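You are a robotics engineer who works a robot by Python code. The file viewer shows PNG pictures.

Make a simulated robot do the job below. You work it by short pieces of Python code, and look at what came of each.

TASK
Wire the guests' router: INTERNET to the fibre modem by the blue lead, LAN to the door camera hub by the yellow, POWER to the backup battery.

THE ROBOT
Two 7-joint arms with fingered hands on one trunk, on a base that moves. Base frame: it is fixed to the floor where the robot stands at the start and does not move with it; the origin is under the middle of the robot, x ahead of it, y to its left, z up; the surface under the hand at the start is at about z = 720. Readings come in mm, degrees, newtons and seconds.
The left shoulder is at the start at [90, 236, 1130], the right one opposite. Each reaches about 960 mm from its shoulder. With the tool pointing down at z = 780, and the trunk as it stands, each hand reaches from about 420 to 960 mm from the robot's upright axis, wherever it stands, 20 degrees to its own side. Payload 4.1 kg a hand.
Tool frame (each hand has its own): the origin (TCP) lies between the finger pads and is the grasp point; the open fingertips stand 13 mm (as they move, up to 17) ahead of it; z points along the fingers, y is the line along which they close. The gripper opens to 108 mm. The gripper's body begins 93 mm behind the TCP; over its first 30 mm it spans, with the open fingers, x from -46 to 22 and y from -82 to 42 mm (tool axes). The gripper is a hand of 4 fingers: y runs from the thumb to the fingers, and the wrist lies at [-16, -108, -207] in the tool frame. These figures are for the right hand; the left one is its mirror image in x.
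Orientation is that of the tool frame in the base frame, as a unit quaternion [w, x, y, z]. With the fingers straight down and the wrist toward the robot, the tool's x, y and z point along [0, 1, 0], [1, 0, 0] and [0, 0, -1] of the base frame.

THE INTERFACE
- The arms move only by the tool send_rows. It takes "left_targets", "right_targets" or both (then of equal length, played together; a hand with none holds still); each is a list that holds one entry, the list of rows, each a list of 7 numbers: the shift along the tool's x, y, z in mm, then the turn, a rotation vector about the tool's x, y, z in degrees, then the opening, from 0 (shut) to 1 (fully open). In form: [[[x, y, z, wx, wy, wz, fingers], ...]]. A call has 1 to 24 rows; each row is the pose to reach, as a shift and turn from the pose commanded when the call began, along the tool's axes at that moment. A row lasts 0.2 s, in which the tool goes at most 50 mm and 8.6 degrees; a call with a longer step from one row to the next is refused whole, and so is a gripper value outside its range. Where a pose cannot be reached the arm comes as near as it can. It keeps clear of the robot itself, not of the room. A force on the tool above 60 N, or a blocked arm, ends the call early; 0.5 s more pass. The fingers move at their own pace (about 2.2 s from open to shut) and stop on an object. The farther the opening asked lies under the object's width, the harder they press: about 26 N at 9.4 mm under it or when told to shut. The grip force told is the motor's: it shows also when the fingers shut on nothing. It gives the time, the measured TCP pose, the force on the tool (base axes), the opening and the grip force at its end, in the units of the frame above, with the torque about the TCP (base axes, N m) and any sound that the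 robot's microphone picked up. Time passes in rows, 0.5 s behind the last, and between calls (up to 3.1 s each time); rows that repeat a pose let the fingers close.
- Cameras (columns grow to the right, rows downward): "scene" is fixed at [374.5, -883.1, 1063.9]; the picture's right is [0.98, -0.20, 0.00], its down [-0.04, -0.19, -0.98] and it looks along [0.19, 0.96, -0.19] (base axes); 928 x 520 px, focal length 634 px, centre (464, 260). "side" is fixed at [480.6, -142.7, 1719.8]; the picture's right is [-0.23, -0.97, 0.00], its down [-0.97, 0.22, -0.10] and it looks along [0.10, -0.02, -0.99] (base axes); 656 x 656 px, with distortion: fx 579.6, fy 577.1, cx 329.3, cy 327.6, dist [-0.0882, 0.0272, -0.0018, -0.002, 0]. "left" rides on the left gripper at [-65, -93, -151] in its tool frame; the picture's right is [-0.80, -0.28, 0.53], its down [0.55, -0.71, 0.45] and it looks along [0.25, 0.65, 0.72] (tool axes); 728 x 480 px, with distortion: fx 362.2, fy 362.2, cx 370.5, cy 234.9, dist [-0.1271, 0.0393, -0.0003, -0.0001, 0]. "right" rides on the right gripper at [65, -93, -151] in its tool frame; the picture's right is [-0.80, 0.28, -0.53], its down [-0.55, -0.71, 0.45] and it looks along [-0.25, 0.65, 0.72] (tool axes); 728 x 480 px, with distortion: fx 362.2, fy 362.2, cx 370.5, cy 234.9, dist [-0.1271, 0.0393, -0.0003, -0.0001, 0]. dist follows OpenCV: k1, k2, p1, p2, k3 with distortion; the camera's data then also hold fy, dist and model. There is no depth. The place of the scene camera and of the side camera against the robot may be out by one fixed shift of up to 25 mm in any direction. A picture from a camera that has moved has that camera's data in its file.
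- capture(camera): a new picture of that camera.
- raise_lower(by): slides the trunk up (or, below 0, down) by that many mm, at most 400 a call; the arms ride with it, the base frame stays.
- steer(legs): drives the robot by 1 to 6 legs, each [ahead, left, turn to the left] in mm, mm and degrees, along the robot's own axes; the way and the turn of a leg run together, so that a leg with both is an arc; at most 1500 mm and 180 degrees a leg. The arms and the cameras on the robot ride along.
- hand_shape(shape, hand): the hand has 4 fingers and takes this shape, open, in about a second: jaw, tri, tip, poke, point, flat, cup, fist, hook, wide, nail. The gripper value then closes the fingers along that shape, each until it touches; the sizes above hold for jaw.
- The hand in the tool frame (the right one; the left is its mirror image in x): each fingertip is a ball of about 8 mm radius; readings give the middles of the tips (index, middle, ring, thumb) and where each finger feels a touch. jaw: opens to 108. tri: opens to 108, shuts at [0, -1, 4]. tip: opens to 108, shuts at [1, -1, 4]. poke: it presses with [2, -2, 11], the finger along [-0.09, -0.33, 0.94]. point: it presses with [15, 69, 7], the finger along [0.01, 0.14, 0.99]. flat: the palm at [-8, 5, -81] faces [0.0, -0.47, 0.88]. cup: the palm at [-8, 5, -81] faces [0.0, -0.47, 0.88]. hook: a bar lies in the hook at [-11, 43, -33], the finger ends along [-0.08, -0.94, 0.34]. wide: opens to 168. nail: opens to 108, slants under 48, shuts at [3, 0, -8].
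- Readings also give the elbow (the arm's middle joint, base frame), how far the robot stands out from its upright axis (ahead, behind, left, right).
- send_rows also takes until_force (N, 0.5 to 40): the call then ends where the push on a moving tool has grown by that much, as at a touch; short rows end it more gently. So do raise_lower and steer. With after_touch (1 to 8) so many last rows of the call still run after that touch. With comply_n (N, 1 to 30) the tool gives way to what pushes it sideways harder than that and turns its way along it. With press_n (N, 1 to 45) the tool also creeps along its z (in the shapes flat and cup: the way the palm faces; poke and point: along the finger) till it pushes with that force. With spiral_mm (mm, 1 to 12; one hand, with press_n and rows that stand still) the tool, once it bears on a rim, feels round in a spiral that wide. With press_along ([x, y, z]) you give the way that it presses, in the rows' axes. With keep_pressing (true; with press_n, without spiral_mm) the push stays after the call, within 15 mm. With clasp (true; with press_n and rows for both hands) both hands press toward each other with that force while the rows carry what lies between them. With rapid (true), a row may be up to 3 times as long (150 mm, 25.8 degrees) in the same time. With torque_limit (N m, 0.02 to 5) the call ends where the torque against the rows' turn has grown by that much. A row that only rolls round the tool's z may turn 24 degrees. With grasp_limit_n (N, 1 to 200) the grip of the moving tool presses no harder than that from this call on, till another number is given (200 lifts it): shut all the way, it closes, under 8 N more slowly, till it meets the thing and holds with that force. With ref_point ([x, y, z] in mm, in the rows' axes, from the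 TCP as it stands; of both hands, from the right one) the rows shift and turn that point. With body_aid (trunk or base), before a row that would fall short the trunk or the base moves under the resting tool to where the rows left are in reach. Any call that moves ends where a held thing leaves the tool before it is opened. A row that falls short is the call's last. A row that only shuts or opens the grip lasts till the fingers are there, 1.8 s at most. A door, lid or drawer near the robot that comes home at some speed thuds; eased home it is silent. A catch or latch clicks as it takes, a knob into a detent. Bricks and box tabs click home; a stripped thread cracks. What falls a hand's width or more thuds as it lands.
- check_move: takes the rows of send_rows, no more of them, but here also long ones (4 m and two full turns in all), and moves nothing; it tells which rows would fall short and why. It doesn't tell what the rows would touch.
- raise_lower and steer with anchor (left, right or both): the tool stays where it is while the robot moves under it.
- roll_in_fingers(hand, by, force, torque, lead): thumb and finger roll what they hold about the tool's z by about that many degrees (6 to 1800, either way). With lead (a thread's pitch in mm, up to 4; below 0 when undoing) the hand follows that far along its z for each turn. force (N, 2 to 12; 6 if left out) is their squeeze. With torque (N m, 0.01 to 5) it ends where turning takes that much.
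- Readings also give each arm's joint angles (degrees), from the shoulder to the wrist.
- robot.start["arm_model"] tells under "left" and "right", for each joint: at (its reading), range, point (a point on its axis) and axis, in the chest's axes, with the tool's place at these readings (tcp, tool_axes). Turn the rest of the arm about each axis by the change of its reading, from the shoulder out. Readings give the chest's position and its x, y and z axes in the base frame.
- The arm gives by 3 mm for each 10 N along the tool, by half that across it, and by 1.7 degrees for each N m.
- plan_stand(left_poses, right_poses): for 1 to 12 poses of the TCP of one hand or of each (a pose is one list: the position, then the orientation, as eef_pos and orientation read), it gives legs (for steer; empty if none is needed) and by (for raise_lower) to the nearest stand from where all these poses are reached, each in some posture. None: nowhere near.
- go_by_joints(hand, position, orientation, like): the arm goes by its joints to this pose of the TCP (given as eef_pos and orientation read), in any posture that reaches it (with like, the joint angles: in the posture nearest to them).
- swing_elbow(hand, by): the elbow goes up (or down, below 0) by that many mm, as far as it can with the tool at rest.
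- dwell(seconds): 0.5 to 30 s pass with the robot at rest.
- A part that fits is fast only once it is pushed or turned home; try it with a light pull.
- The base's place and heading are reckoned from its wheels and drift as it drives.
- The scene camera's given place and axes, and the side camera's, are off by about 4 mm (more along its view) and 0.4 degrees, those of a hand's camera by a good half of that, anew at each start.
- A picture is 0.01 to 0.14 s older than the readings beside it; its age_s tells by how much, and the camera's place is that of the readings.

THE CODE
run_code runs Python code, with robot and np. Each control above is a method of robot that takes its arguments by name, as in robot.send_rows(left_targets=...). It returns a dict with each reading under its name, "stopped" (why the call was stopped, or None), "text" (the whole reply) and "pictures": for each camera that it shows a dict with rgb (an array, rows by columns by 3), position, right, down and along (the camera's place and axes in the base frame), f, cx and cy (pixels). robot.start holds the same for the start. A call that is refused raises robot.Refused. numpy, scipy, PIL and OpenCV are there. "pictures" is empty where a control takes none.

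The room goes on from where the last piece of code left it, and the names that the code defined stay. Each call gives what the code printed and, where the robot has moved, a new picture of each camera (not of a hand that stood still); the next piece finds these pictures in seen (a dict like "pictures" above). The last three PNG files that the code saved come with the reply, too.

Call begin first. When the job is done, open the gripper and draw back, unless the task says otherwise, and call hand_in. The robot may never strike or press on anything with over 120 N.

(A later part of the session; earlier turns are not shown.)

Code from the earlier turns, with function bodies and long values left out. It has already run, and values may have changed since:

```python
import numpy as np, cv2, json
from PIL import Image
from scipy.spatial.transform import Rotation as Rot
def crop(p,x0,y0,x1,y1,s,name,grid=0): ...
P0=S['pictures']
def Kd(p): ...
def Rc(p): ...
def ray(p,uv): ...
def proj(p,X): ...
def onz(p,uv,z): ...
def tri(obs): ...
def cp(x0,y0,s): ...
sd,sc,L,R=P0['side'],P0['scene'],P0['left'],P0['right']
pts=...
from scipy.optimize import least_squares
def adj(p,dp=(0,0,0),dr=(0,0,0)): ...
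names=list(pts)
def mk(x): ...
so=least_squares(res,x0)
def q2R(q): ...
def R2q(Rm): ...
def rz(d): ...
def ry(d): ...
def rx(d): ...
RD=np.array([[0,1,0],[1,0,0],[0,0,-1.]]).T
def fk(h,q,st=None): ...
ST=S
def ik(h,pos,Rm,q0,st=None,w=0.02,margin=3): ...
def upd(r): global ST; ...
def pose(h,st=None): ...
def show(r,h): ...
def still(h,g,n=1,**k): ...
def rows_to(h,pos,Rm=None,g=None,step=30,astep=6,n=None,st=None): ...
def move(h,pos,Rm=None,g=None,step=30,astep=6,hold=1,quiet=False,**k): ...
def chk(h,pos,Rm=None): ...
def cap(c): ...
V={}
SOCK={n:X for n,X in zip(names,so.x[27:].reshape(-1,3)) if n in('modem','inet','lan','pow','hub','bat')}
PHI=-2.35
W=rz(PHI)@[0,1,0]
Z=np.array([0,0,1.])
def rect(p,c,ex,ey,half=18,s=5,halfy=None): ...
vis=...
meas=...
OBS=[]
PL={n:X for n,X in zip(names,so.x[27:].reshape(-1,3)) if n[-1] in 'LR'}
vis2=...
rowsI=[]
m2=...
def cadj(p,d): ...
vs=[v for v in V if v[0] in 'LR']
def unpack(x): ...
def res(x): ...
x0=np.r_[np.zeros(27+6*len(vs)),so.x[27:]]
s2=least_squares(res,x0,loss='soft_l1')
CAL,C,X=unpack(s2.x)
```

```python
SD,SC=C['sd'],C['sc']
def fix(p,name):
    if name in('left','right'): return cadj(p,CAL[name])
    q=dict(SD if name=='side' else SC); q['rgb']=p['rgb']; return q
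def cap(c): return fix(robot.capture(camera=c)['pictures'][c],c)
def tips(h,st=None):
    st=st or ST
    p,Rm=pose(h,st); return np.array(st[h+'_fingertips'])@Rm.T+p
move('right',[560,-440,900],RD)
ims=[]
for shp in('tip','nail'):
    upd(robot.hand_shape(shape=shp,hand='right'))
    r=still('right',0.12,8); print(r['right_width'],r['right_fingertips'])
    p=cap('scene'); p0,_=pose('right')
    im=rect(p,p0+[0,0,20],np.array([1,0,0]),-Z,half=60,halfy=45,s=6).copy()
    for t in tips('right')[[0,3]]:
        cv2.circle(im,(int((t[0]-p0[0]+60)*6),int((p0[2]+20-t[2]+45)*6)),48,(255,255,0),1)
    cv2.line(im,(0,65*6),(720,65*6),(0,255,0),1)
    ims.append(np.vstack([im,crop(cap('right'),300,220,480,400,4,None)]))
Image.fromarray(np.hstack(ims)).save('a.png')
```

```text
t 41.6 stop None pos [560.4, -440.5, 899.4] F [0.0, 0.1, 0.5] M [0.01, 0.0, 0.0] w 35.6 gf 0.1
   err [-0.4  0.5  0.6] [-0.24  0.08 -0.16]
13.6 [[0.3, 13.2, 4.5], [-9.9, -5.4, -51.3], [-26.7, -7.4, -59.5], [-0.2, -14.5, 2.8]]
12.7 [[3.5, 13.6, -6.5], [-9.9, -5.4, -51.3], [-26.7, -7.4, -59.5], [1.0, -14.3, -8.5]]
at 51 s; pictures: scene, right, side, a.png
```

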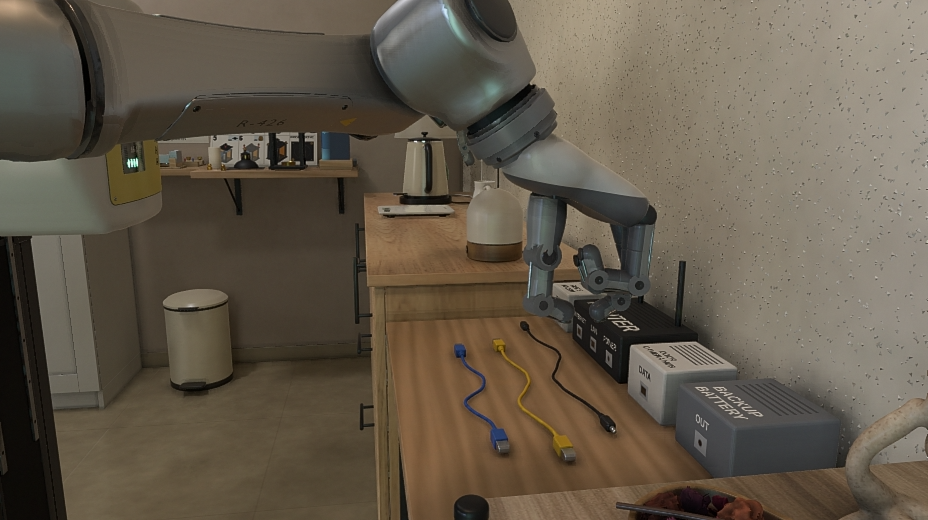

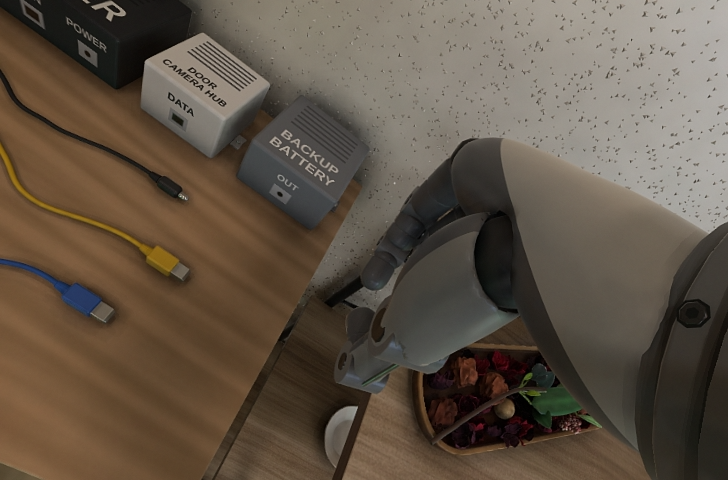

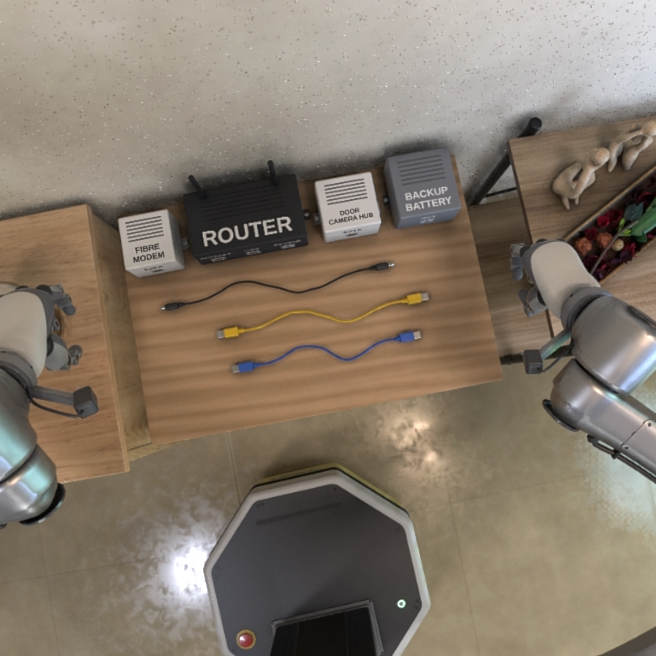

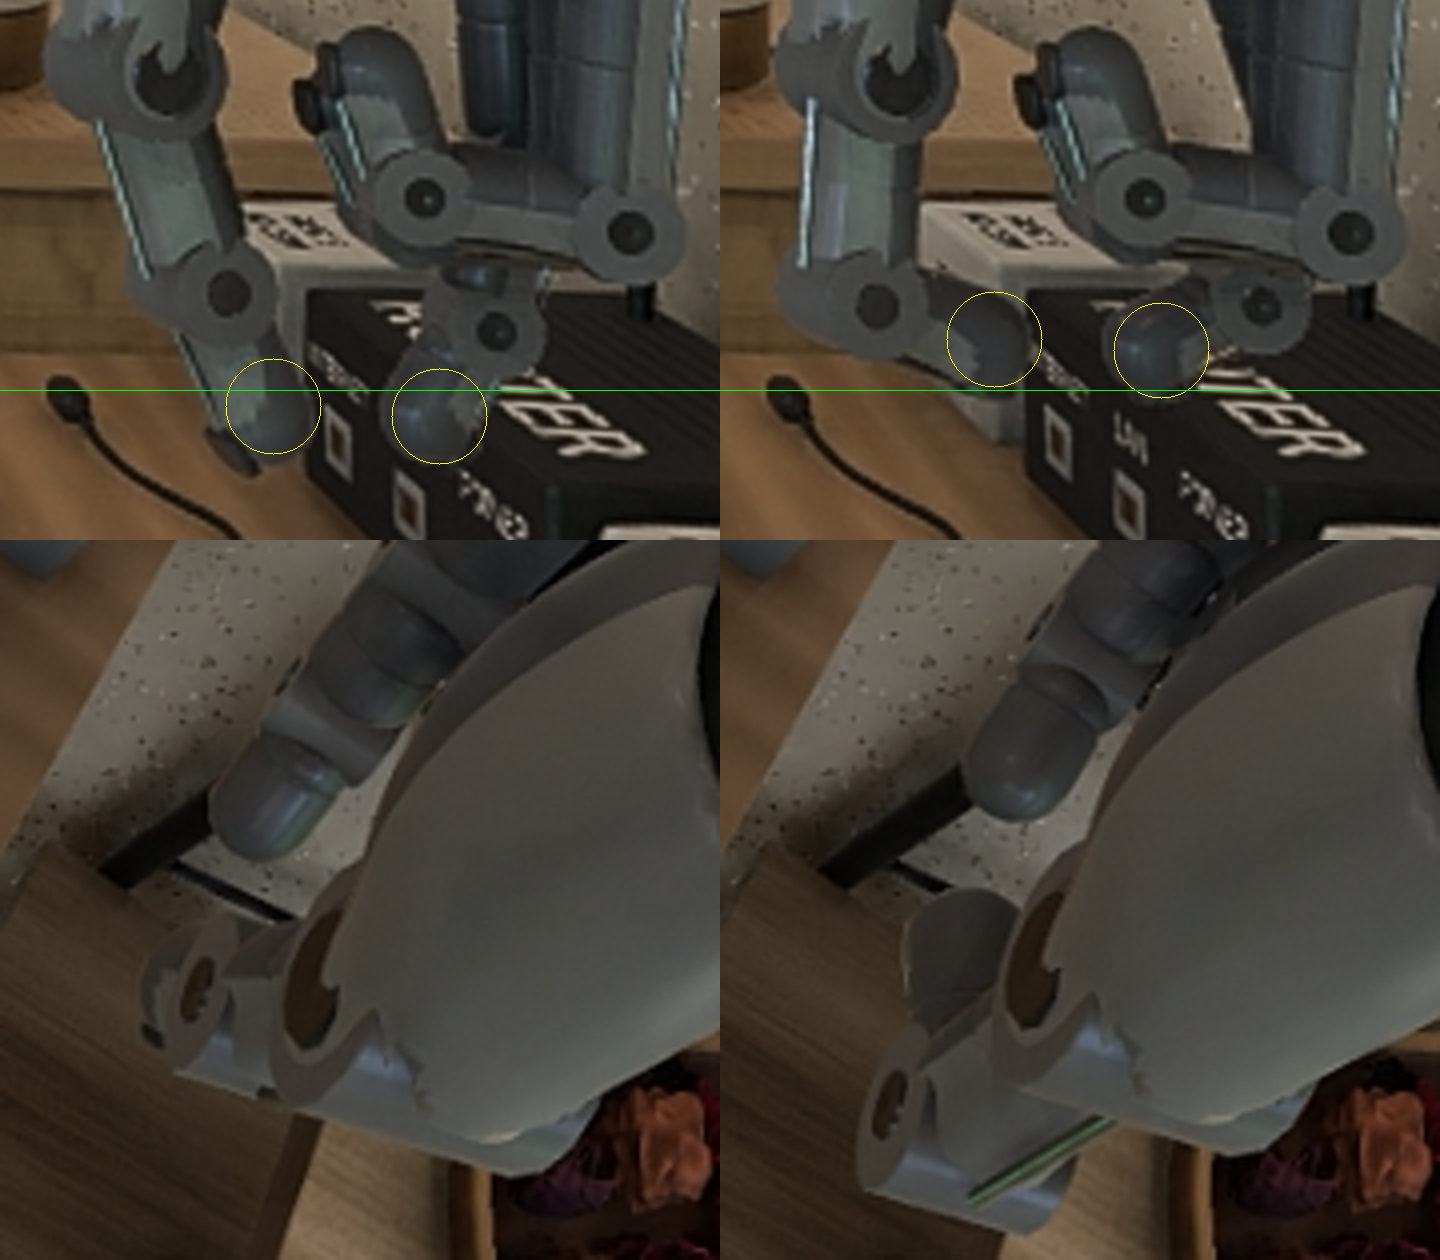

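```python
upd(robot.hand_shape(shape='nail',hand='left'))
G={'left':0.22,'right':0.22}
R0_=rz(-2.4)@RD
move('right',[660,-279,860],R0_)
move('right',[660,-279,760],R0_,hold=3)
move('left',[650,91,960],R0_)
move('left',[674,91,760],R0_,hold=3)
print(ST['left_fingertips'],ST['right_fingertips'])
print(tips('left'),tips('right'))
for h,t in(('left',[478,-30,790]),('right',[464,-396,790])): print(chk(h,t,R0_))
```

```text
t 53.8 stop None pos [658.1, -278.2, 860.0] F [-0.1, 0.5, 0.2] M [-0.02, -0.02, 0.01] w 24.8 gf 0.0
   err [ 1.9 -0.8  0. ] [ 0.08 -0.24  0.03]
t 55.3 stop None pos [662.0, -279.5, 757.7] F [0.0, 0.0, -0.6] M [0.0, 0.0, -0.01] w 24.8 gf 0.0
   err [-2.   0.5  2.3] [0.08 0.08 0.03]
t 56.6 stop None pos [651.5, 91.6, 959.5] F [0.7, 0.1, -0.3] M [-0.01, 0.02, -0.02] w 48.5 gf 0.1
   err [-1.5 -0.6  0.5] [0.33 0.16 0.03]
t 59.0 stop None pos [671.2, 89.9, 762.1] F [-0.1, 0.2, 0.1] M [0.01, 0.02, 0.04] w 23.3 gf 0.0
   err [ 2.8  1.1 -2.1] [ 0.24 -0.09  0.03]
[[-1.4, 19.0, -7.6], [10.2, -4.1, -51.0], [26.8, -8.2, -58.8], [-0.3, -19.7, -9.1]] [[2.0, 20.3, -8.4], [-9.9, -5.4, -51.3], [-26.7, -7.4, -59.5], [-0.5, -20.0, -9.1]]
[[690.13  87.73 769.68]
 [667.61 100.48 813.06]
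 [664.23 117.27 820.8 ]
 [651.52  90.47 771.23]] [[ 682.45 -278.55  766.33]
 [ 656.21 -289.29  809.21]
 [ 653.49 -305.98  817.43]
 [ 642.08 -279.34  766.97]]
every row is in reach
left fingertips at the last pose, as now bent (base frame): [[498.0, -33.0, 797.0], [475.0, -20.0, 840.0], [472.0, -3.0, 848.0], [459.0, -30.0, 798.0]]
every row is in reach
right fingertips at the last pose, as now bent (base frame): [[484.0, -394.0, 799.0], [460.0, -405.0, 842.0], [455.0, -422.0, 850.0], [444.0, -394.0, 800.0]]
at 59 s; pictures: scene, right, left, side
```

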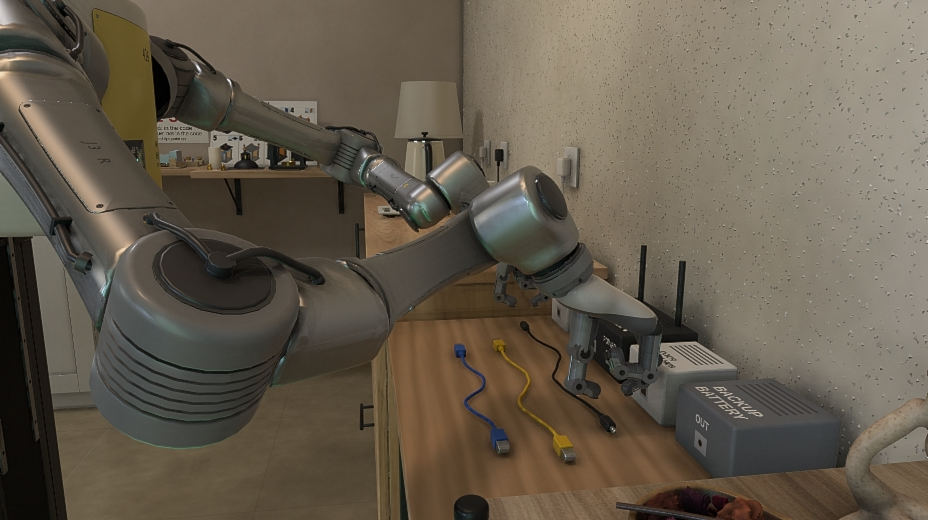

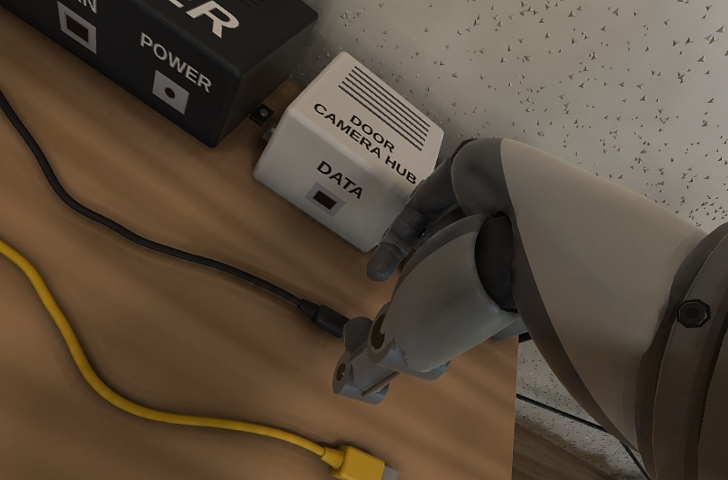

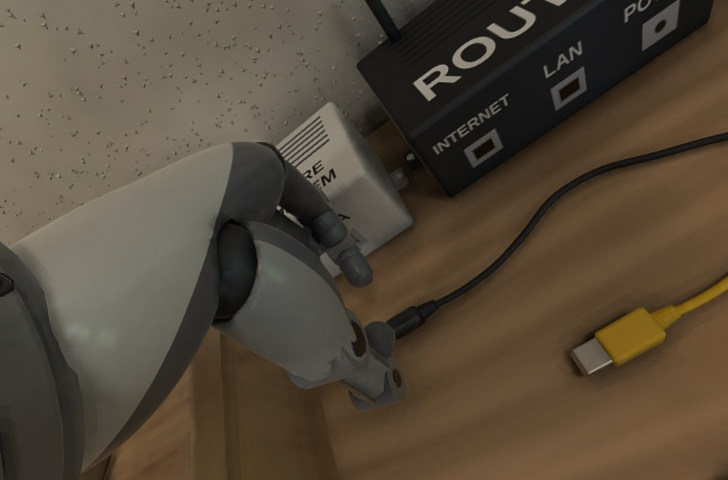

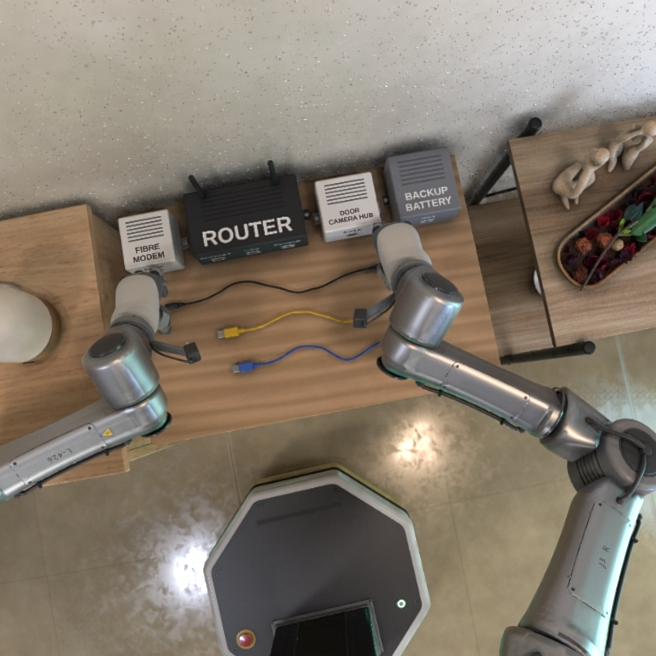

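```python
def mid(h,st=None):
    t=np.array((st or ST)[h+'_fingertips']); return (t[0]+t[3])/2
def fine(h,pos,Rm=None,tol=0.5,it=3):
    for i in range(it):
        move(h,pos,Rm,step=8,astep=3,hold=2,quiet=True)
        e=np.array(pos)-pose(h)[0]
        if np.linalg.norm(e)<tol or ST['stopped']: break
    show(ST,h); print('   err',e,'' if Rm is None else np.degrees(Rot.from_matrix(Rm@pose(h)[1].T).as_rotvec()))
def over(h,c,Rm,z):
    m=mid(h); t=np.array([c[0],c[1],0])-Rm@m; t[2]=z; return t
h='right'
fine(h,over(h,X['blkR'],R0_,738),R0_)
fine(h,over(h,X['blkR'],R0_,726),R0_)
pa=cap('right'); ps=cap('scene')
r=still(h,0.22,8,press_n=3); show(r,h); print(r['text'])
Image.fromarray(np.hstack([crop(pa,280,230,440,400,4,None),crop(cap('scene'),530,330,690,500,4,None)])).save('a.png')
```

```text
t 61.6 stop None pos [661.8, -279.5, 739.9] F [0.1, -1.0, -0.3] M [-0.01, 0.02, -0.01] w 24.8 gf 0.0
   err [-1.58  1.74 -1.9 ] [-0.32  0.17  0.03]
t 63.9 stop None pos [659.7, -277.3, 725.3] F [0.4, -0.8, 0.0] M [0.0, 0.0, -0.01] w 24.8 gf 0.1
   err [ 0.52 -0.46  0.7 ] [0.   0.   0.03]
t 65.7 stop None pos [658.8, -277.0, 720.8] F [1.1, 0.2, 4.8] M [0.02, -0.04, -0.01] w 23.8 gf 0.2
clock: 65.7
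left_eef_pos: [671.2, 90.0, 762.2]
left_orientation: [0.001, 0.722, 0.692, -0.002]
left_force: [0.8, 0.4, -0.2]
left_mean force: [-0.16, 0.15, 0.02]
left_moment: [-0.03, 0.03, 0.0]
left_width: 23.3
left_finger_force: 0.0
left_shape: nail
left_fingertips: [[-1.4, 19.0, -7.6], [10.2, -4.1, -51.0], [26.8, -8.2, -58.8], [-0.3, -19.7, -9.1]]
left_joint angles: [58.9, 41.4, -75.6, 105.8, 29.8, -73.0, 82.4]
left_elbow: [404.3, 415.7, 992.9]
right_eef_pos: [658.8, -277.0, 720.8]
right_orientation: [0.002, 0.722, 0.692, 0.001]
right_force: [1.1, 0.2, 4.8]
right_mean force: [0.46, -0.29, 1.67]
right_moment: [0.02, -0.04, -0.01]
right_width: 23.8
right_finger_force: 0.2
right_shape: nail
right_fingertips: [[1.7, 19.7, -7.3], [-9.9, -5.4, -51.3], [-26.7, -7.4, -59.5], [-0.5, -20.0, -9.1]]
right_touch: [[4.7, 16.8, 1.6], -, -, -]
right_joint angles: [30.9, 48.5, -45.5, 106.7, 24.4, -69.7, 58.5]
right_elbow: [274.5, -495.4, 907.4]
right joints allow a turn about the tool's z of: [70.0, -210.0]
trunk travel left (down, up): [-625.0, 315.0]
robot x, y, heading: [-0.2, 0.4, -0.0]
stands out: [732.0, 289.0, 477.0, 576.0]
chest position: [4.4, 0.5, 1116.8]
chest axes: [[1.0, 0.0, -0.0039], [0.0, 1.0, 0.0005], [0.0039, -0.0005, 1.0]]
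at 66 s; pictures: scene, right, side, a.png
```

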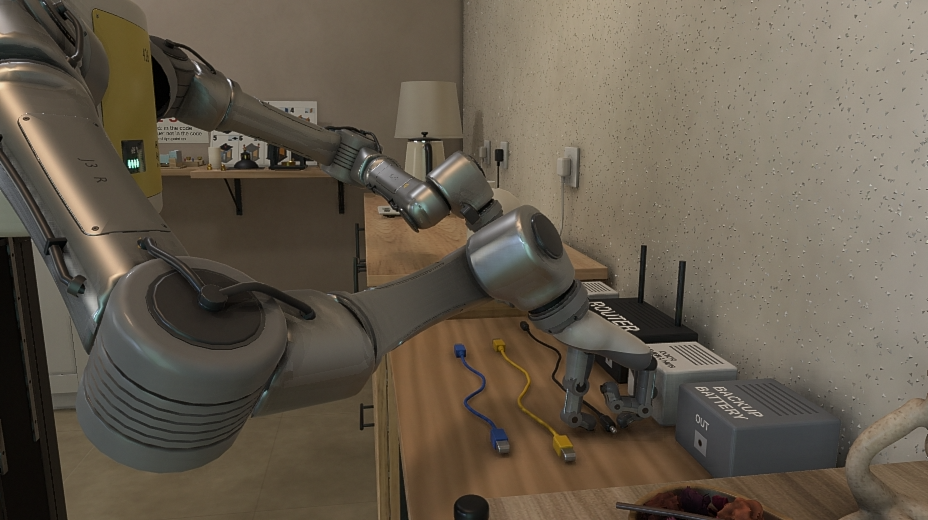

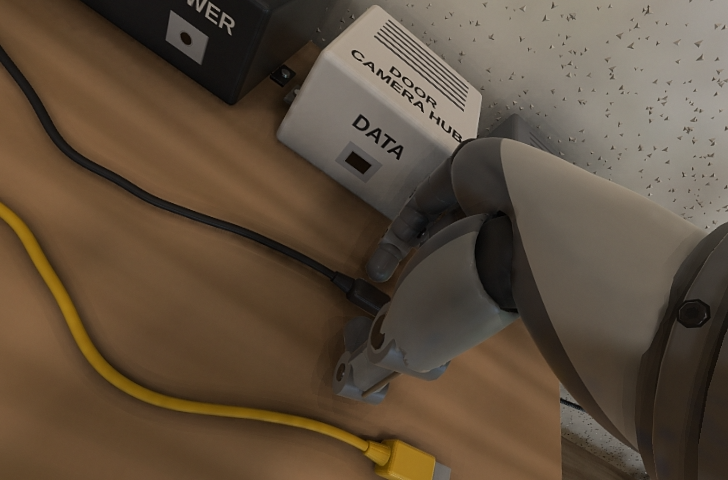

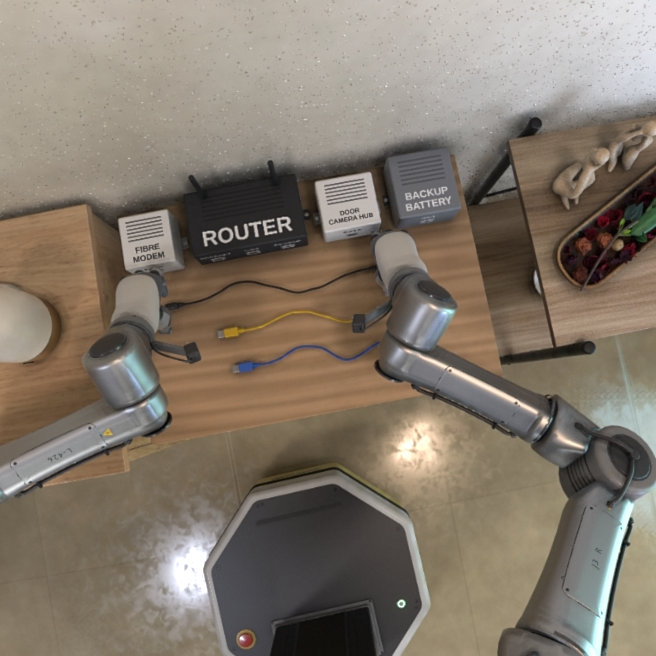

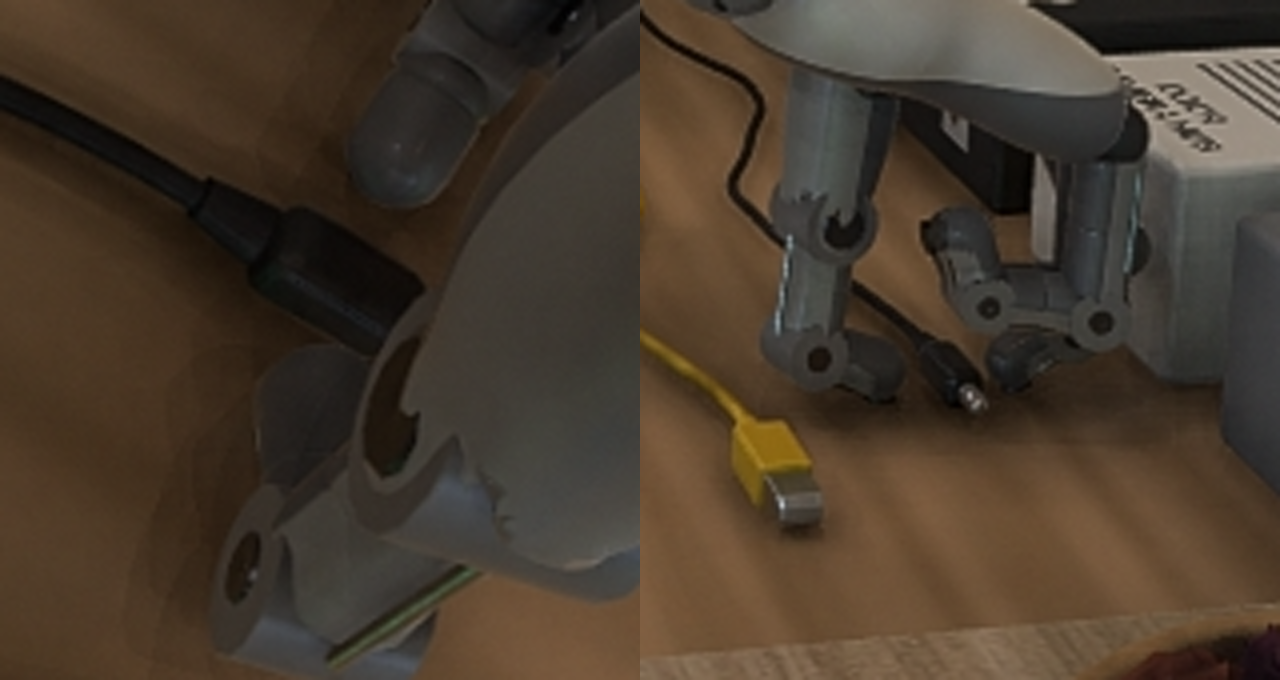

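```python
def rep(h):
    show(ST,h); print('   tips',ST[h+'_fingertips'][0],ST[h+'_fingertips'][3],'touch',ST.get(h+'_touch'), [l for l in ST['text'].split('\n') if 'sound' in l or 'hear' in l])
h='right'
r=still(h,0.0,8,press_n=3,grasp_limit_n=5); G[h]=0; rep(h)
h='left'
fine(h,over(h,X['blkL'],R0_,738),R0_,tol=1)
fine(h,over(h,X['blkL'],R0_,725),R0_,tol=.8)
r=still(h,0.22,8,press_n=3); rep(h)
pa=cap('left')
r=still(h,0.0,8,press_n=3,grasp_limit_n=5); G[h]=0; rep(h)
Image.fromarray(np.hstack([crop(cap('right'),280,230,440,400,3,None),crop(cap('scene'),530,330,690,500,3,None),crop(cap('left'),300,230,460,400,3,None)])).save('a.png')
```

```text
t 68.3 stop None pos [658.6, -277.2, 720.4] F [0.4, -0.4, 3.4] M [0.03, -0.04, -0.01] w 7.9 gf 4.9
   tips [3.3, 11.7, -7.3] [2.7, -11.6, -8.9] touch [[3.2, 7.3, -5.3], None, None, [1.5, -5.8, -8.5]] []
t 72.2 stop None pos [674.3, 89.3, 738.4] F [0.8, 0.9, 0.1] M [0.0, 0.03, 0.01] w 23.3 gf 0.1
   err [ 0.02  0.58 -0.4 ] [ 0.32 -0.17  0.03]
t 74.5 stop None pos [675.6, 88.4, 724.3] F [-0.6, -0.8, 0.0] M [-0.03, 0.0, -0.02] w 23.3 gf 0.2
   err [-1.28  1.48  0.7 ] [-0.16  0.    0.03]
t 76.5 stop None pos [673.9, 88.5, 721.1] F [-0.8, -0.3, 3.9] M [-0.02, -0.07, 0.01] w 24.0 gf 0.1
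   tips [-1.4, 19.0, -7.6] [-0.4, -21.2, -8.8] touch [[-4.2, 16.3, 0.8], None, None, None] []
t 79.2 stop None pos [674.0, 88.5, 720.6] F [0.9, -0.2, 3.4] M [-0.04, -0.03, -0.02] w 9.2 gf 4.9
   tips [-3.9, 12.2, -8.0] [-2.5, -11.4, -9.1] touch [[-4.2, 8.0, -5.4], None, None, [-2.1, -5.6, -9.5]] []
at 79 s; pictures: scene, right, left, side, a.png
```

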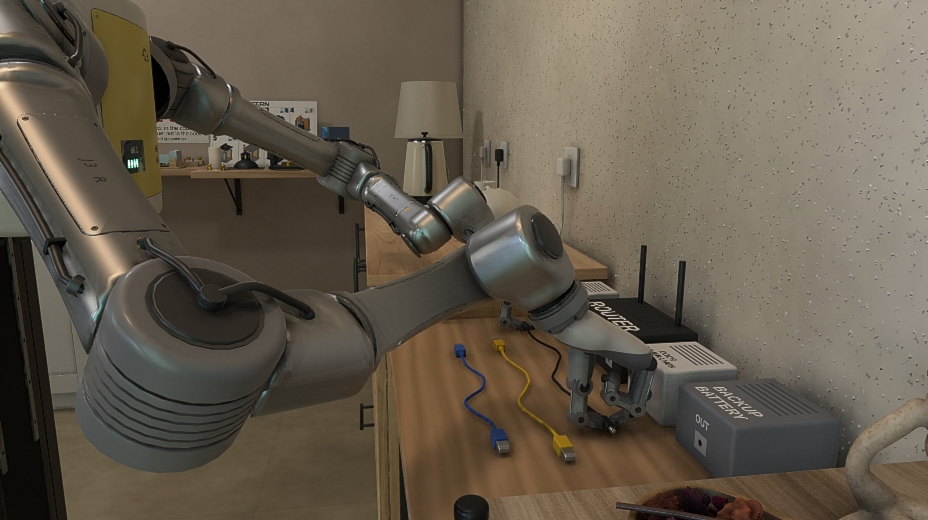

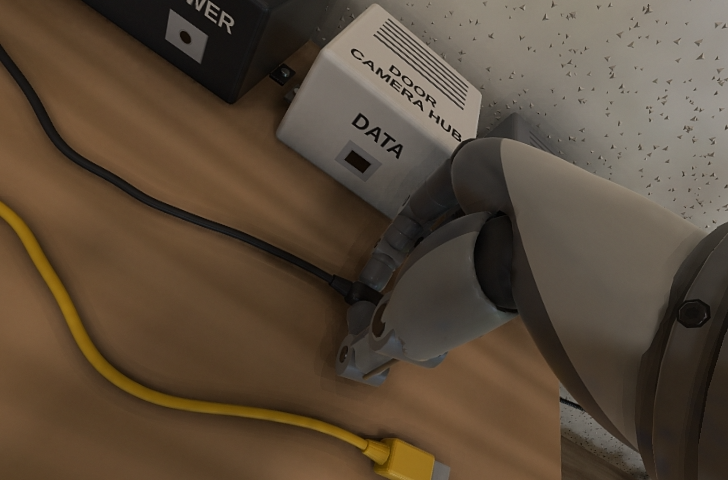

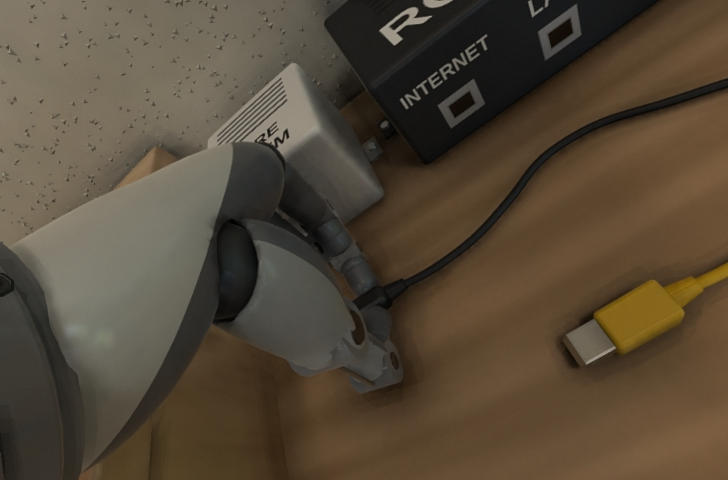

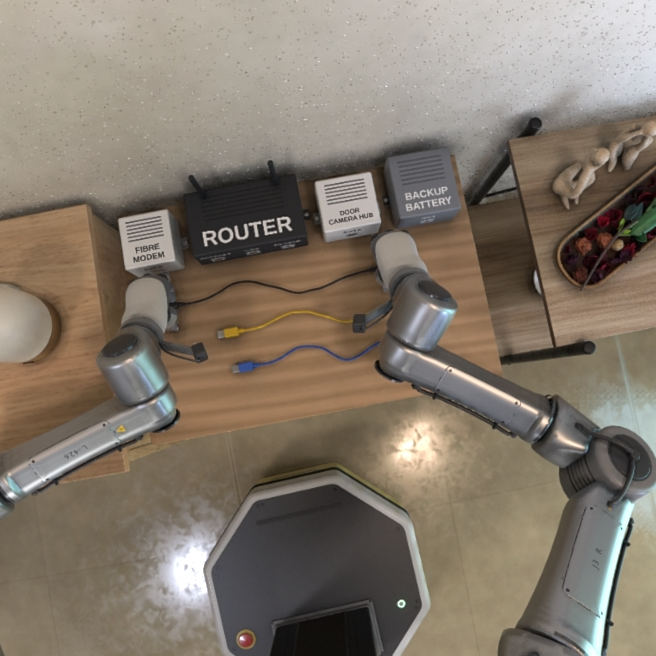

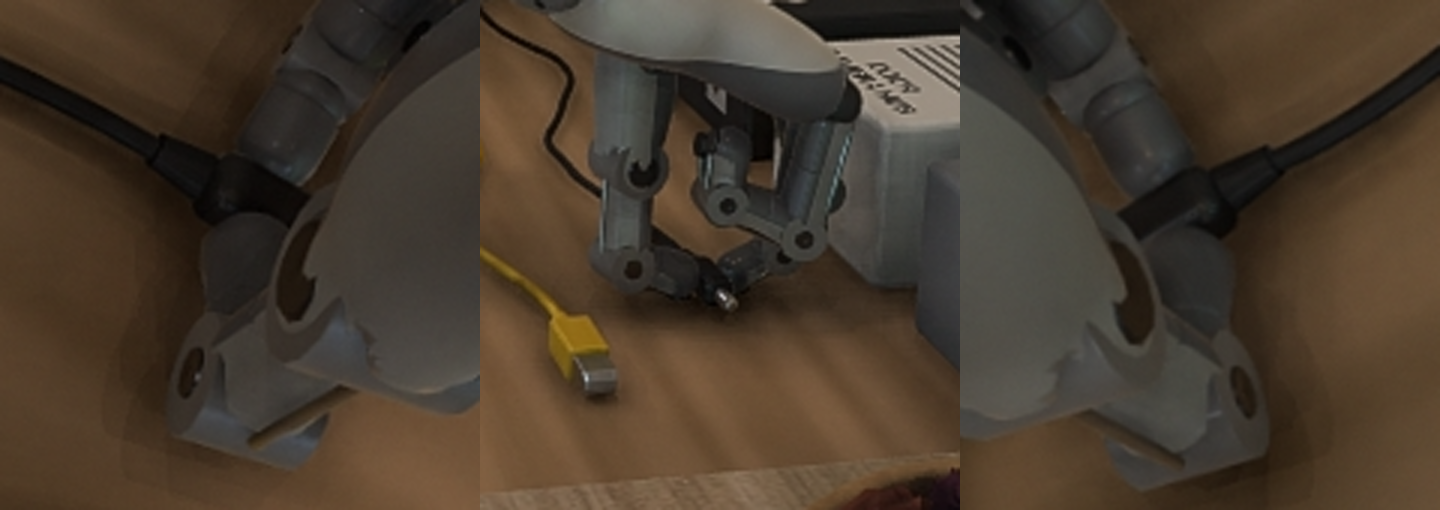

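```python
def move2(pl,Rl,pr,Rr,step=20,astep=5,hold=1,**k):
    while True:
        n=max(len(rows_to('left',pl,Rl,None,step,astep)),len(rows_to('right',pr,Rr,None,step,astep)))
        a_=rows_to('left',pl,Rl,n=n); b_=rows_to('right',pr,Rr,n=n)
        last=n+hold<=24
        if last: a_+=[a_[-1]]*hold; b_+=[b_[-1]]*hold
        else: a_,b_=a_[:20],b_[:20]
        r=upd(robot.send_rows(left_targets=[a_],right_targets=[b_],**k))
        if last or r['stopped']: break
    rep('left');rep('right'); return r
move2(pose('left')[0]+[0,0,64],R0_,pose('right')[0]+[0,0,64],R0_,step=8)
```

```text
t 81.5 stop None pos [675.3, 88.5, 783.1] F [0.2, 0.2, -0.2] M [0.0, 0.02, -0.01] w 8.8 gf 5.0
   tips [-3.9, 12.2, -8.0] [-2.5, -11.4, -9.1] touch [[-3.0, 6.6, -8.2], None, None, [-1.9, -5.1, -9.1]] []
t 81.5 stop None pos [659.2, -278.9, 783.7] F [0.3, 0.6, -0.9] M [0.0, 0.0, -0.01] w 7.2 gf 5.2
   tips [2.9, 12.7, -7.3] [2.7, -11.6, -8.9] touch [[2.4, 6.5, -6.9], None, None, [1.9, -4.5, -7.8]] []
at 82 s; pictures: scene, right, left, side
```

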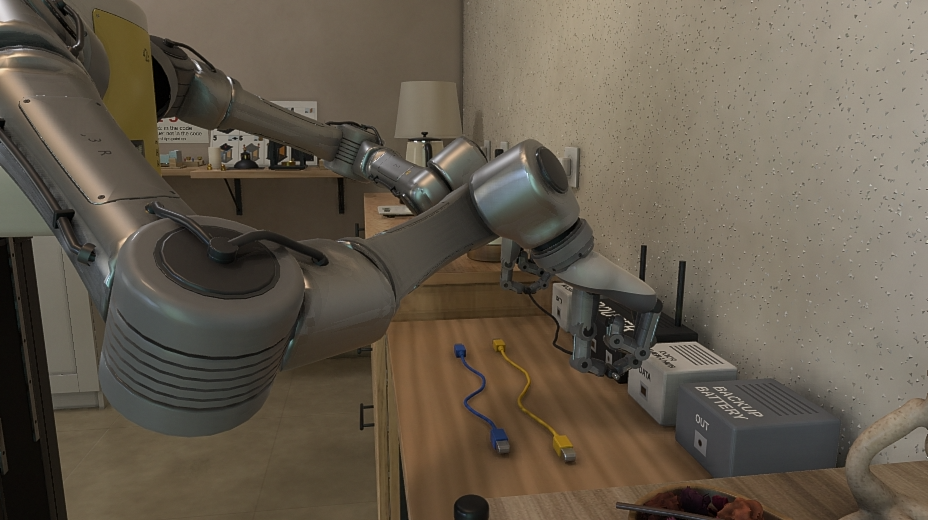

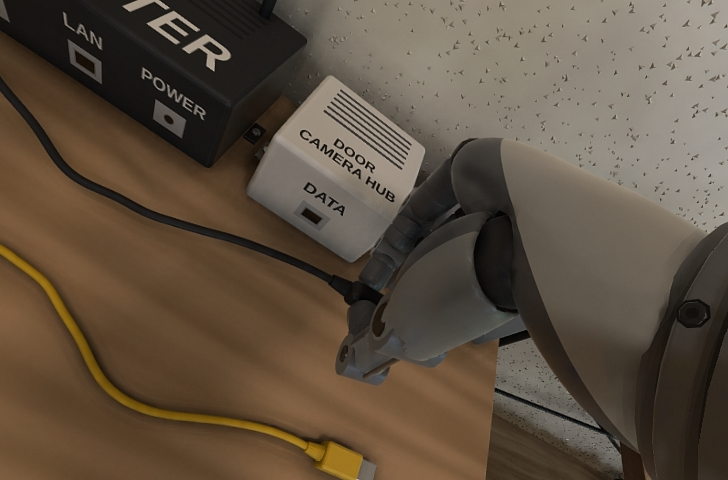

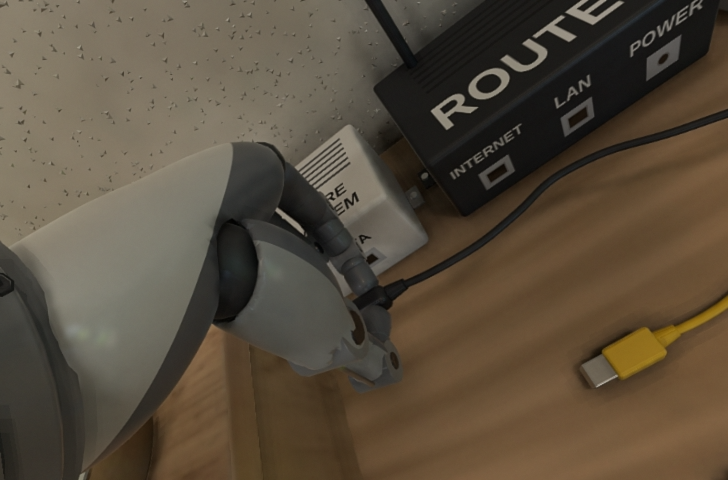

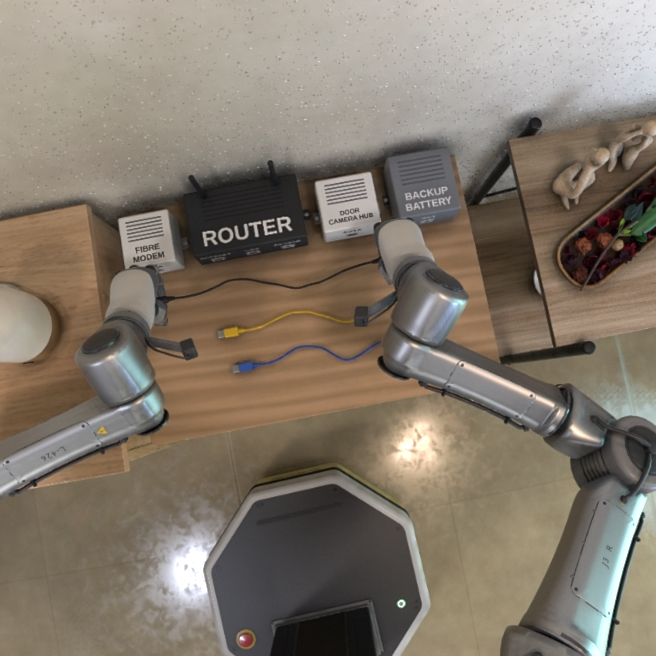

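```python
move2([660,70,800],R0_,[645,-297,800],R0_,step=15)
move2([482,-28,800],R0_,[467,-395,800],R0_,step=20)
print(ST['left_elbow'],ST['right_elbow'],ST['left_joint angles'],ST['right_joint angles'])
```

```text
t 82.5 stop None pos [659.3, 71.1, 800.3] F [0.1, 0.8, -0.3] M [-0.01, -0.02, -0.01] w 8.8 gf 5.3
   tips [-3.9, 12.2, -8.0] [-2.5, -11.4, -9.1] touch [[-3.5, 7.2, -8.2], None, None, [-2.5, -5.1, -8.9]] []
t 82.5 stop None pos [644.7, -295.9, 800.5] F [-0.9, 0.1, 0.2] M [0.01, -0.01, 0.0] w 7.2 gf 5.4
   tips [2.9, 12.7, -7.3] [2.7, -11.6, -8.9] touch [[3.2, 7.1, -7.7], None, None, [2.5, -4.3, -8.2]] []
t 85.7 stop None pos [482.2, -28.3, 799.0] F [0.4, 0.5, -0.5] M [-0.06, 0.01, 0.01] w 8.1 gf 5.4
   tips [-3.9, 12.2, -8.0] [-2.5, -11.4, -9.1] touch [[-3.2, 7.5, -7.5], None, None, [-2.3, -5.1, -8.4]] []
t 85.7 stop None pos [467.3, -395.1, 799.3] F [1.0, 0.1, -0.2] M [0.0, 0.04, 0.0] w 7.8 gf 5.1
   tips [2.1, 12.3, -8.0] [2.7, -11.6, -8.9] touch [[1.9, 7.2, -7.7], None, None, [1.7, -4.8, -9.3]] []
[416.6, 327.8, 948.6] [89.5, -615.8, 1034.3] [58.2, 26.9, -80.7, 130.2, 23.5, -106.2, 102.1] [-3.5, 79.2, -22.6, 138.9, 29.7, -62.3, 64.8]
at 86 s; pictures: scene, right, left, side
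```

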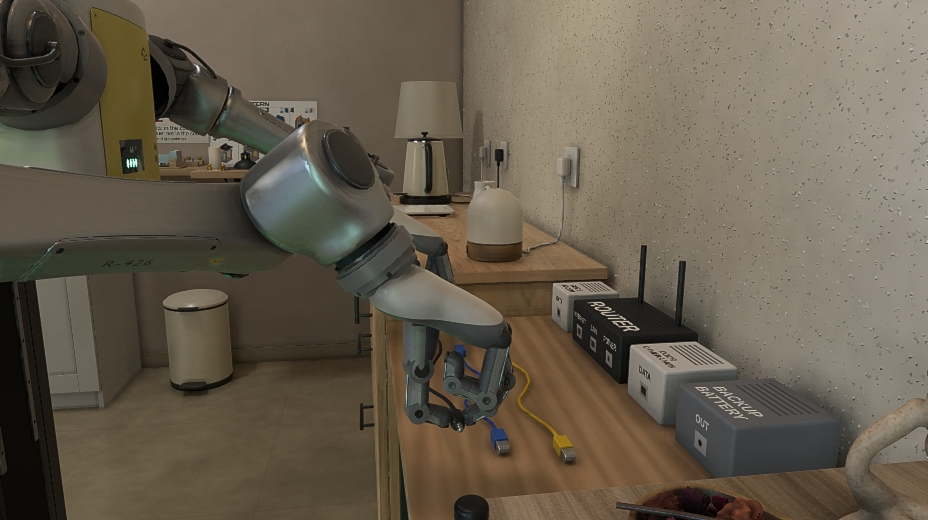

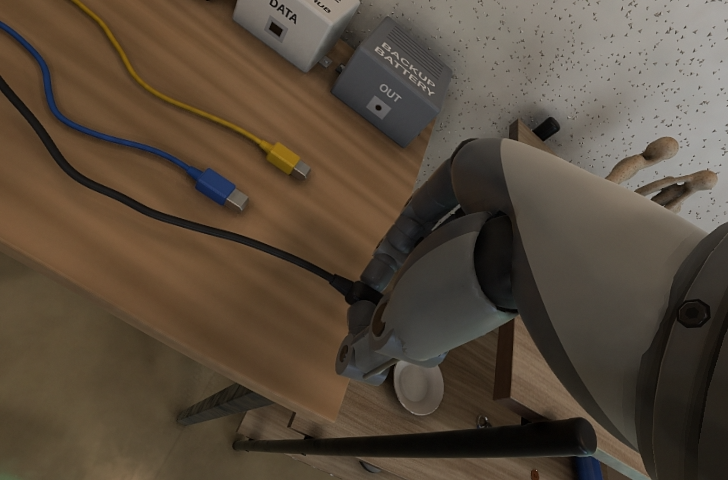

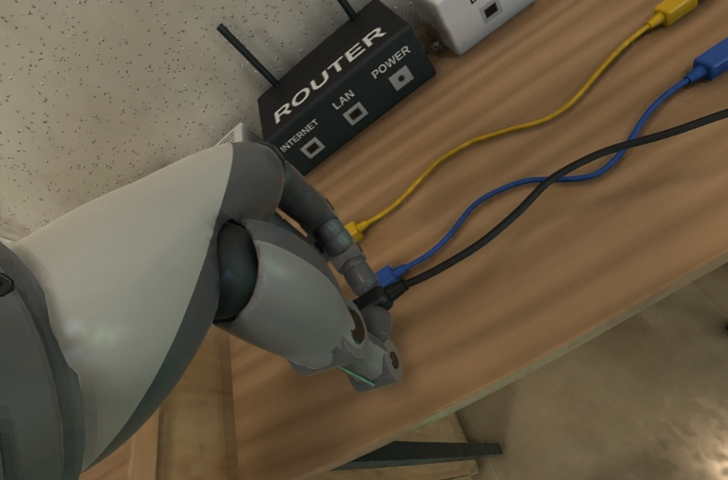

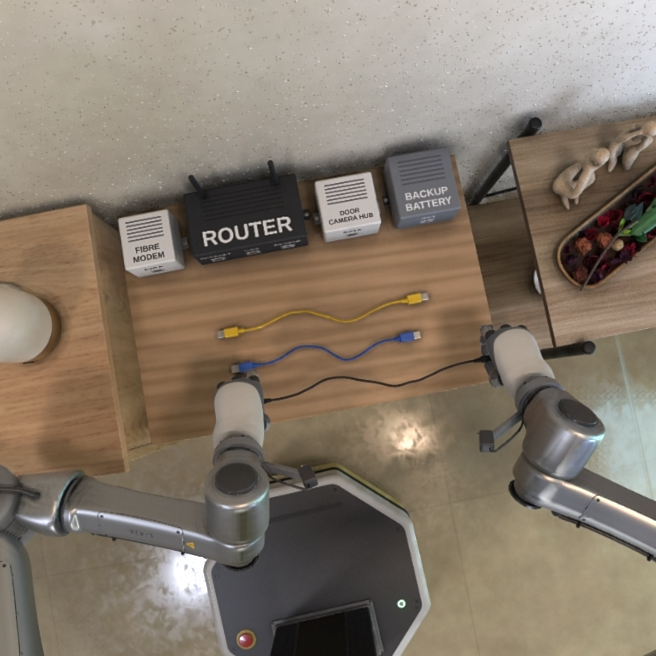

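```python
print('post',tri([(SD,(589,348)),(fix(seen['right'],'right'),(585,437)),(SC,(471,503))]))
r=upd(robot.swing_elbow(hand='left',by=70)); rep('left'); print(ST['left_elbow'],ST['left_joint angles'])
move2([482,-28,760],R0_,[467,-395,760],R0_,step=10)
print(ST['left_elbow'],ST['right_elbow'])
move2([482,-28,728],R0_,[467,-395,728],R0_,step=8)
print(ST['left_elbow'],ST['right_elbow'])
```

```text
post (array([ 445.52, -549.26,  822.59]), [[0.2, -0.6], [-0.5, -1.1], [-2.3, 0.1]])
t 87.5 stop None pos [482.1, -28.8, 799.0] F [0.0, -0.3, 0.1] M [-0.01, -0.01, -0.01] w 8.4 gf 4.9
   tips [-3.9, 12.2, -8.0] [-2.5, -11.4, -9.1] touch [[-2.9, 7.1, -8.5], None, None, [-1.8, -5.7, -9.2]] []
[445.7, 326.6, 1020.8] [69.3, 30.0, -90.5, 131.3, 29.5, -99.4, 113.4]
t 89.4 stop None pos [481.4, -28.7, 758.7] F [-0.4, -0.6, -0.8] M [0.0, 0.0, 0.0] w 8.2 gf 5.0
   tips [-3.9, 12.2, -8.0] [-2.5, -11.4, -9.1] touch [[-3.1, 7.4, -8.2], None, None, [-1.7, -4.9, -9.1]] []
t 89.4 stop None pos [466.8, -396.0, 759.0] F [0.2, -0.3, 0.2] M [0.01, 0.01, 0.01] w 7.4 gf 4.8
   tips [2.9, 11.6, -6.9] [2.7, -11.6, -8.9] touch [[3.2, 6.7, -7.5], None, None, [2.0, -5.2, -8.6]] []
[438.6, 326.8, 999.5] [82.2, -602.8, 995.4]
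t 91.2 stop None pos [482.1, -27.5, 729.4] F [-0.4, -0.9, 0.5] M [-0.03, 0.02, 0.02] w 8.0 gf 4.8
   tips [-3.9, 12.2, -8.0] [-2.5, -11.4, -9.1] touch [[-3.7, 6.4, -8.3], None, None, [-2.2, -4.6, -8.6]] []
t 91.2 stop None pos [468.8, -394.4, 729.0] F [0.8, -0.1, 0.0] M [-0.01, -0.02, 0.0] w 7.7 gf 5.2
   tips [2.9, 11.6, -6.9] [2.7, -11.6, -8.9] touch [[2.9, 7.4, -7.3], None, None, [2.2, -5.2, -9.1]] []
[432.5, 326.7, 977.5] [78.3, -596.2, 974.6]
at 91 s; pictures: scene, right, left, side
```

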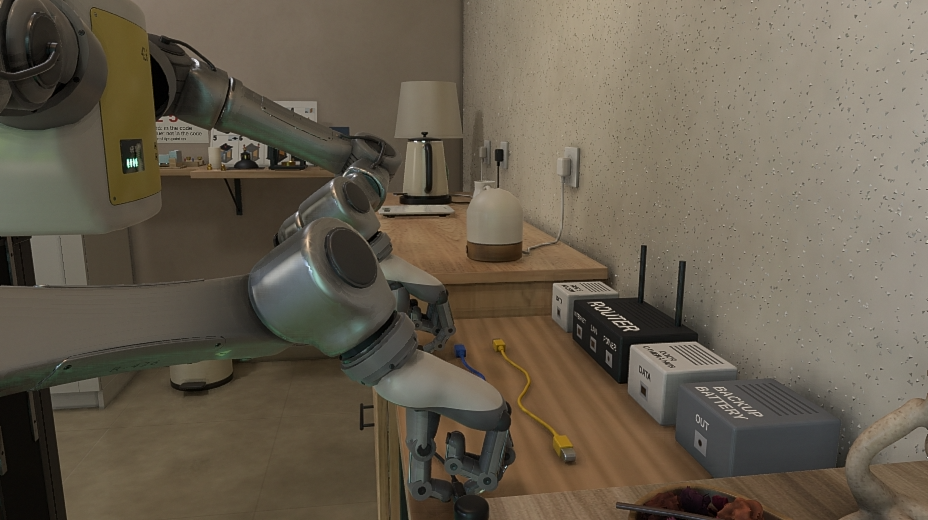

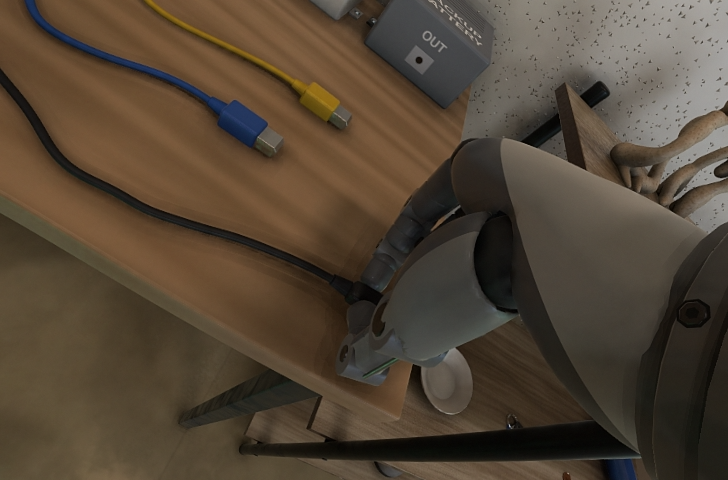

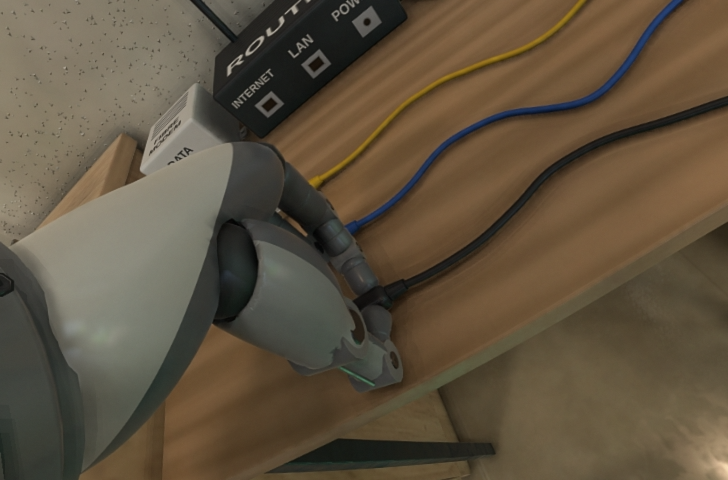

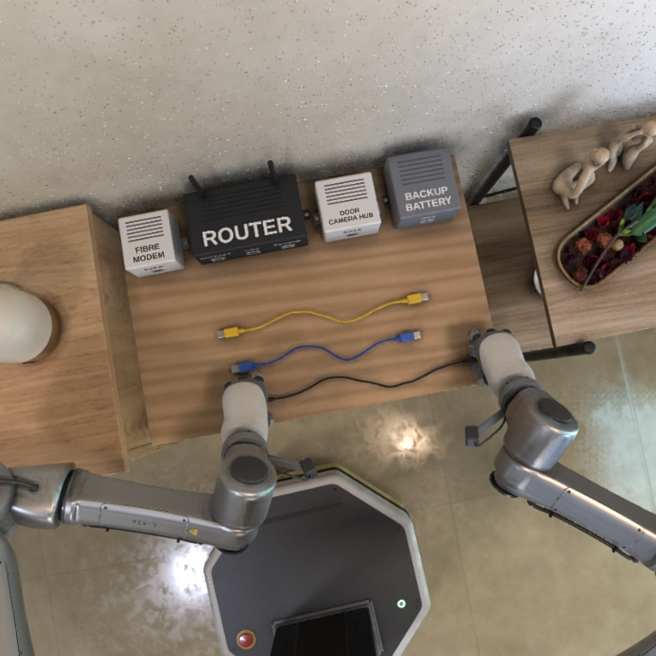

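```python
move2([484,-27.5,722],R0_,[473,-394.4,722],R0_,step=3,hold=2)
G={'left':0.22,'right':0.22}
r=upd(robot.send_rows(left_targets=[[[0,0,0,0,0,0,.22]]*4],right_targets=[[[0,0,0,0,0,0,.22]]*4]))
move2([484,-27.5,775],R0_,[473,-394.4,775],R0_,step=10)
```

```text
t 92.7 stop None pos [484.7, -28.1, 723.3] F [-0.6, -0.7, -0.4] M [0.0, 0.0, 0.01] w 7.4 gf 4.7
   tips [-3.9, 12.2, -8.0] [-2.4, -12.1, -8.3] touch [[-2.6, 7.3, -7.7], None, None, [-2.0, -4.1, -6.9]] []
t 92.7 stop None pos [472.2, -394.9, 721.9] F [-0.9, 0.3, 0.5] M [-0.02, 0.03, 0.01] w 8.1 gf 5.1
   tips [2.9, 11.6, -6.9] [2.7, -11.6, -8.9] touch [[3.1, 7.9, -8.3], None, None, [2.0, -4.8, -9.7]] []
t 96.6 stop None pos [483.3, -27.2, 774.6] F [-0.1, -0.7, -0.3] M [0.0, -0.02, 0.0] w 22.4 gf 0.1
   tips [-2.2, 20.2, -6.8] [0.6, -19.7, -8.0] touch None []
t 96.6 stop None pos [473.3, -394.7, 773.4] F [-0.1, -0.8, -0.4] M [-0.01, -0.02, -0.01] w 23.5 gf 0.1
   tips [2.4, 19.7, -6.9] [0.4, -20.0, -9.1] touch None []
at 97 s; pictures: scene, right, left, side
```

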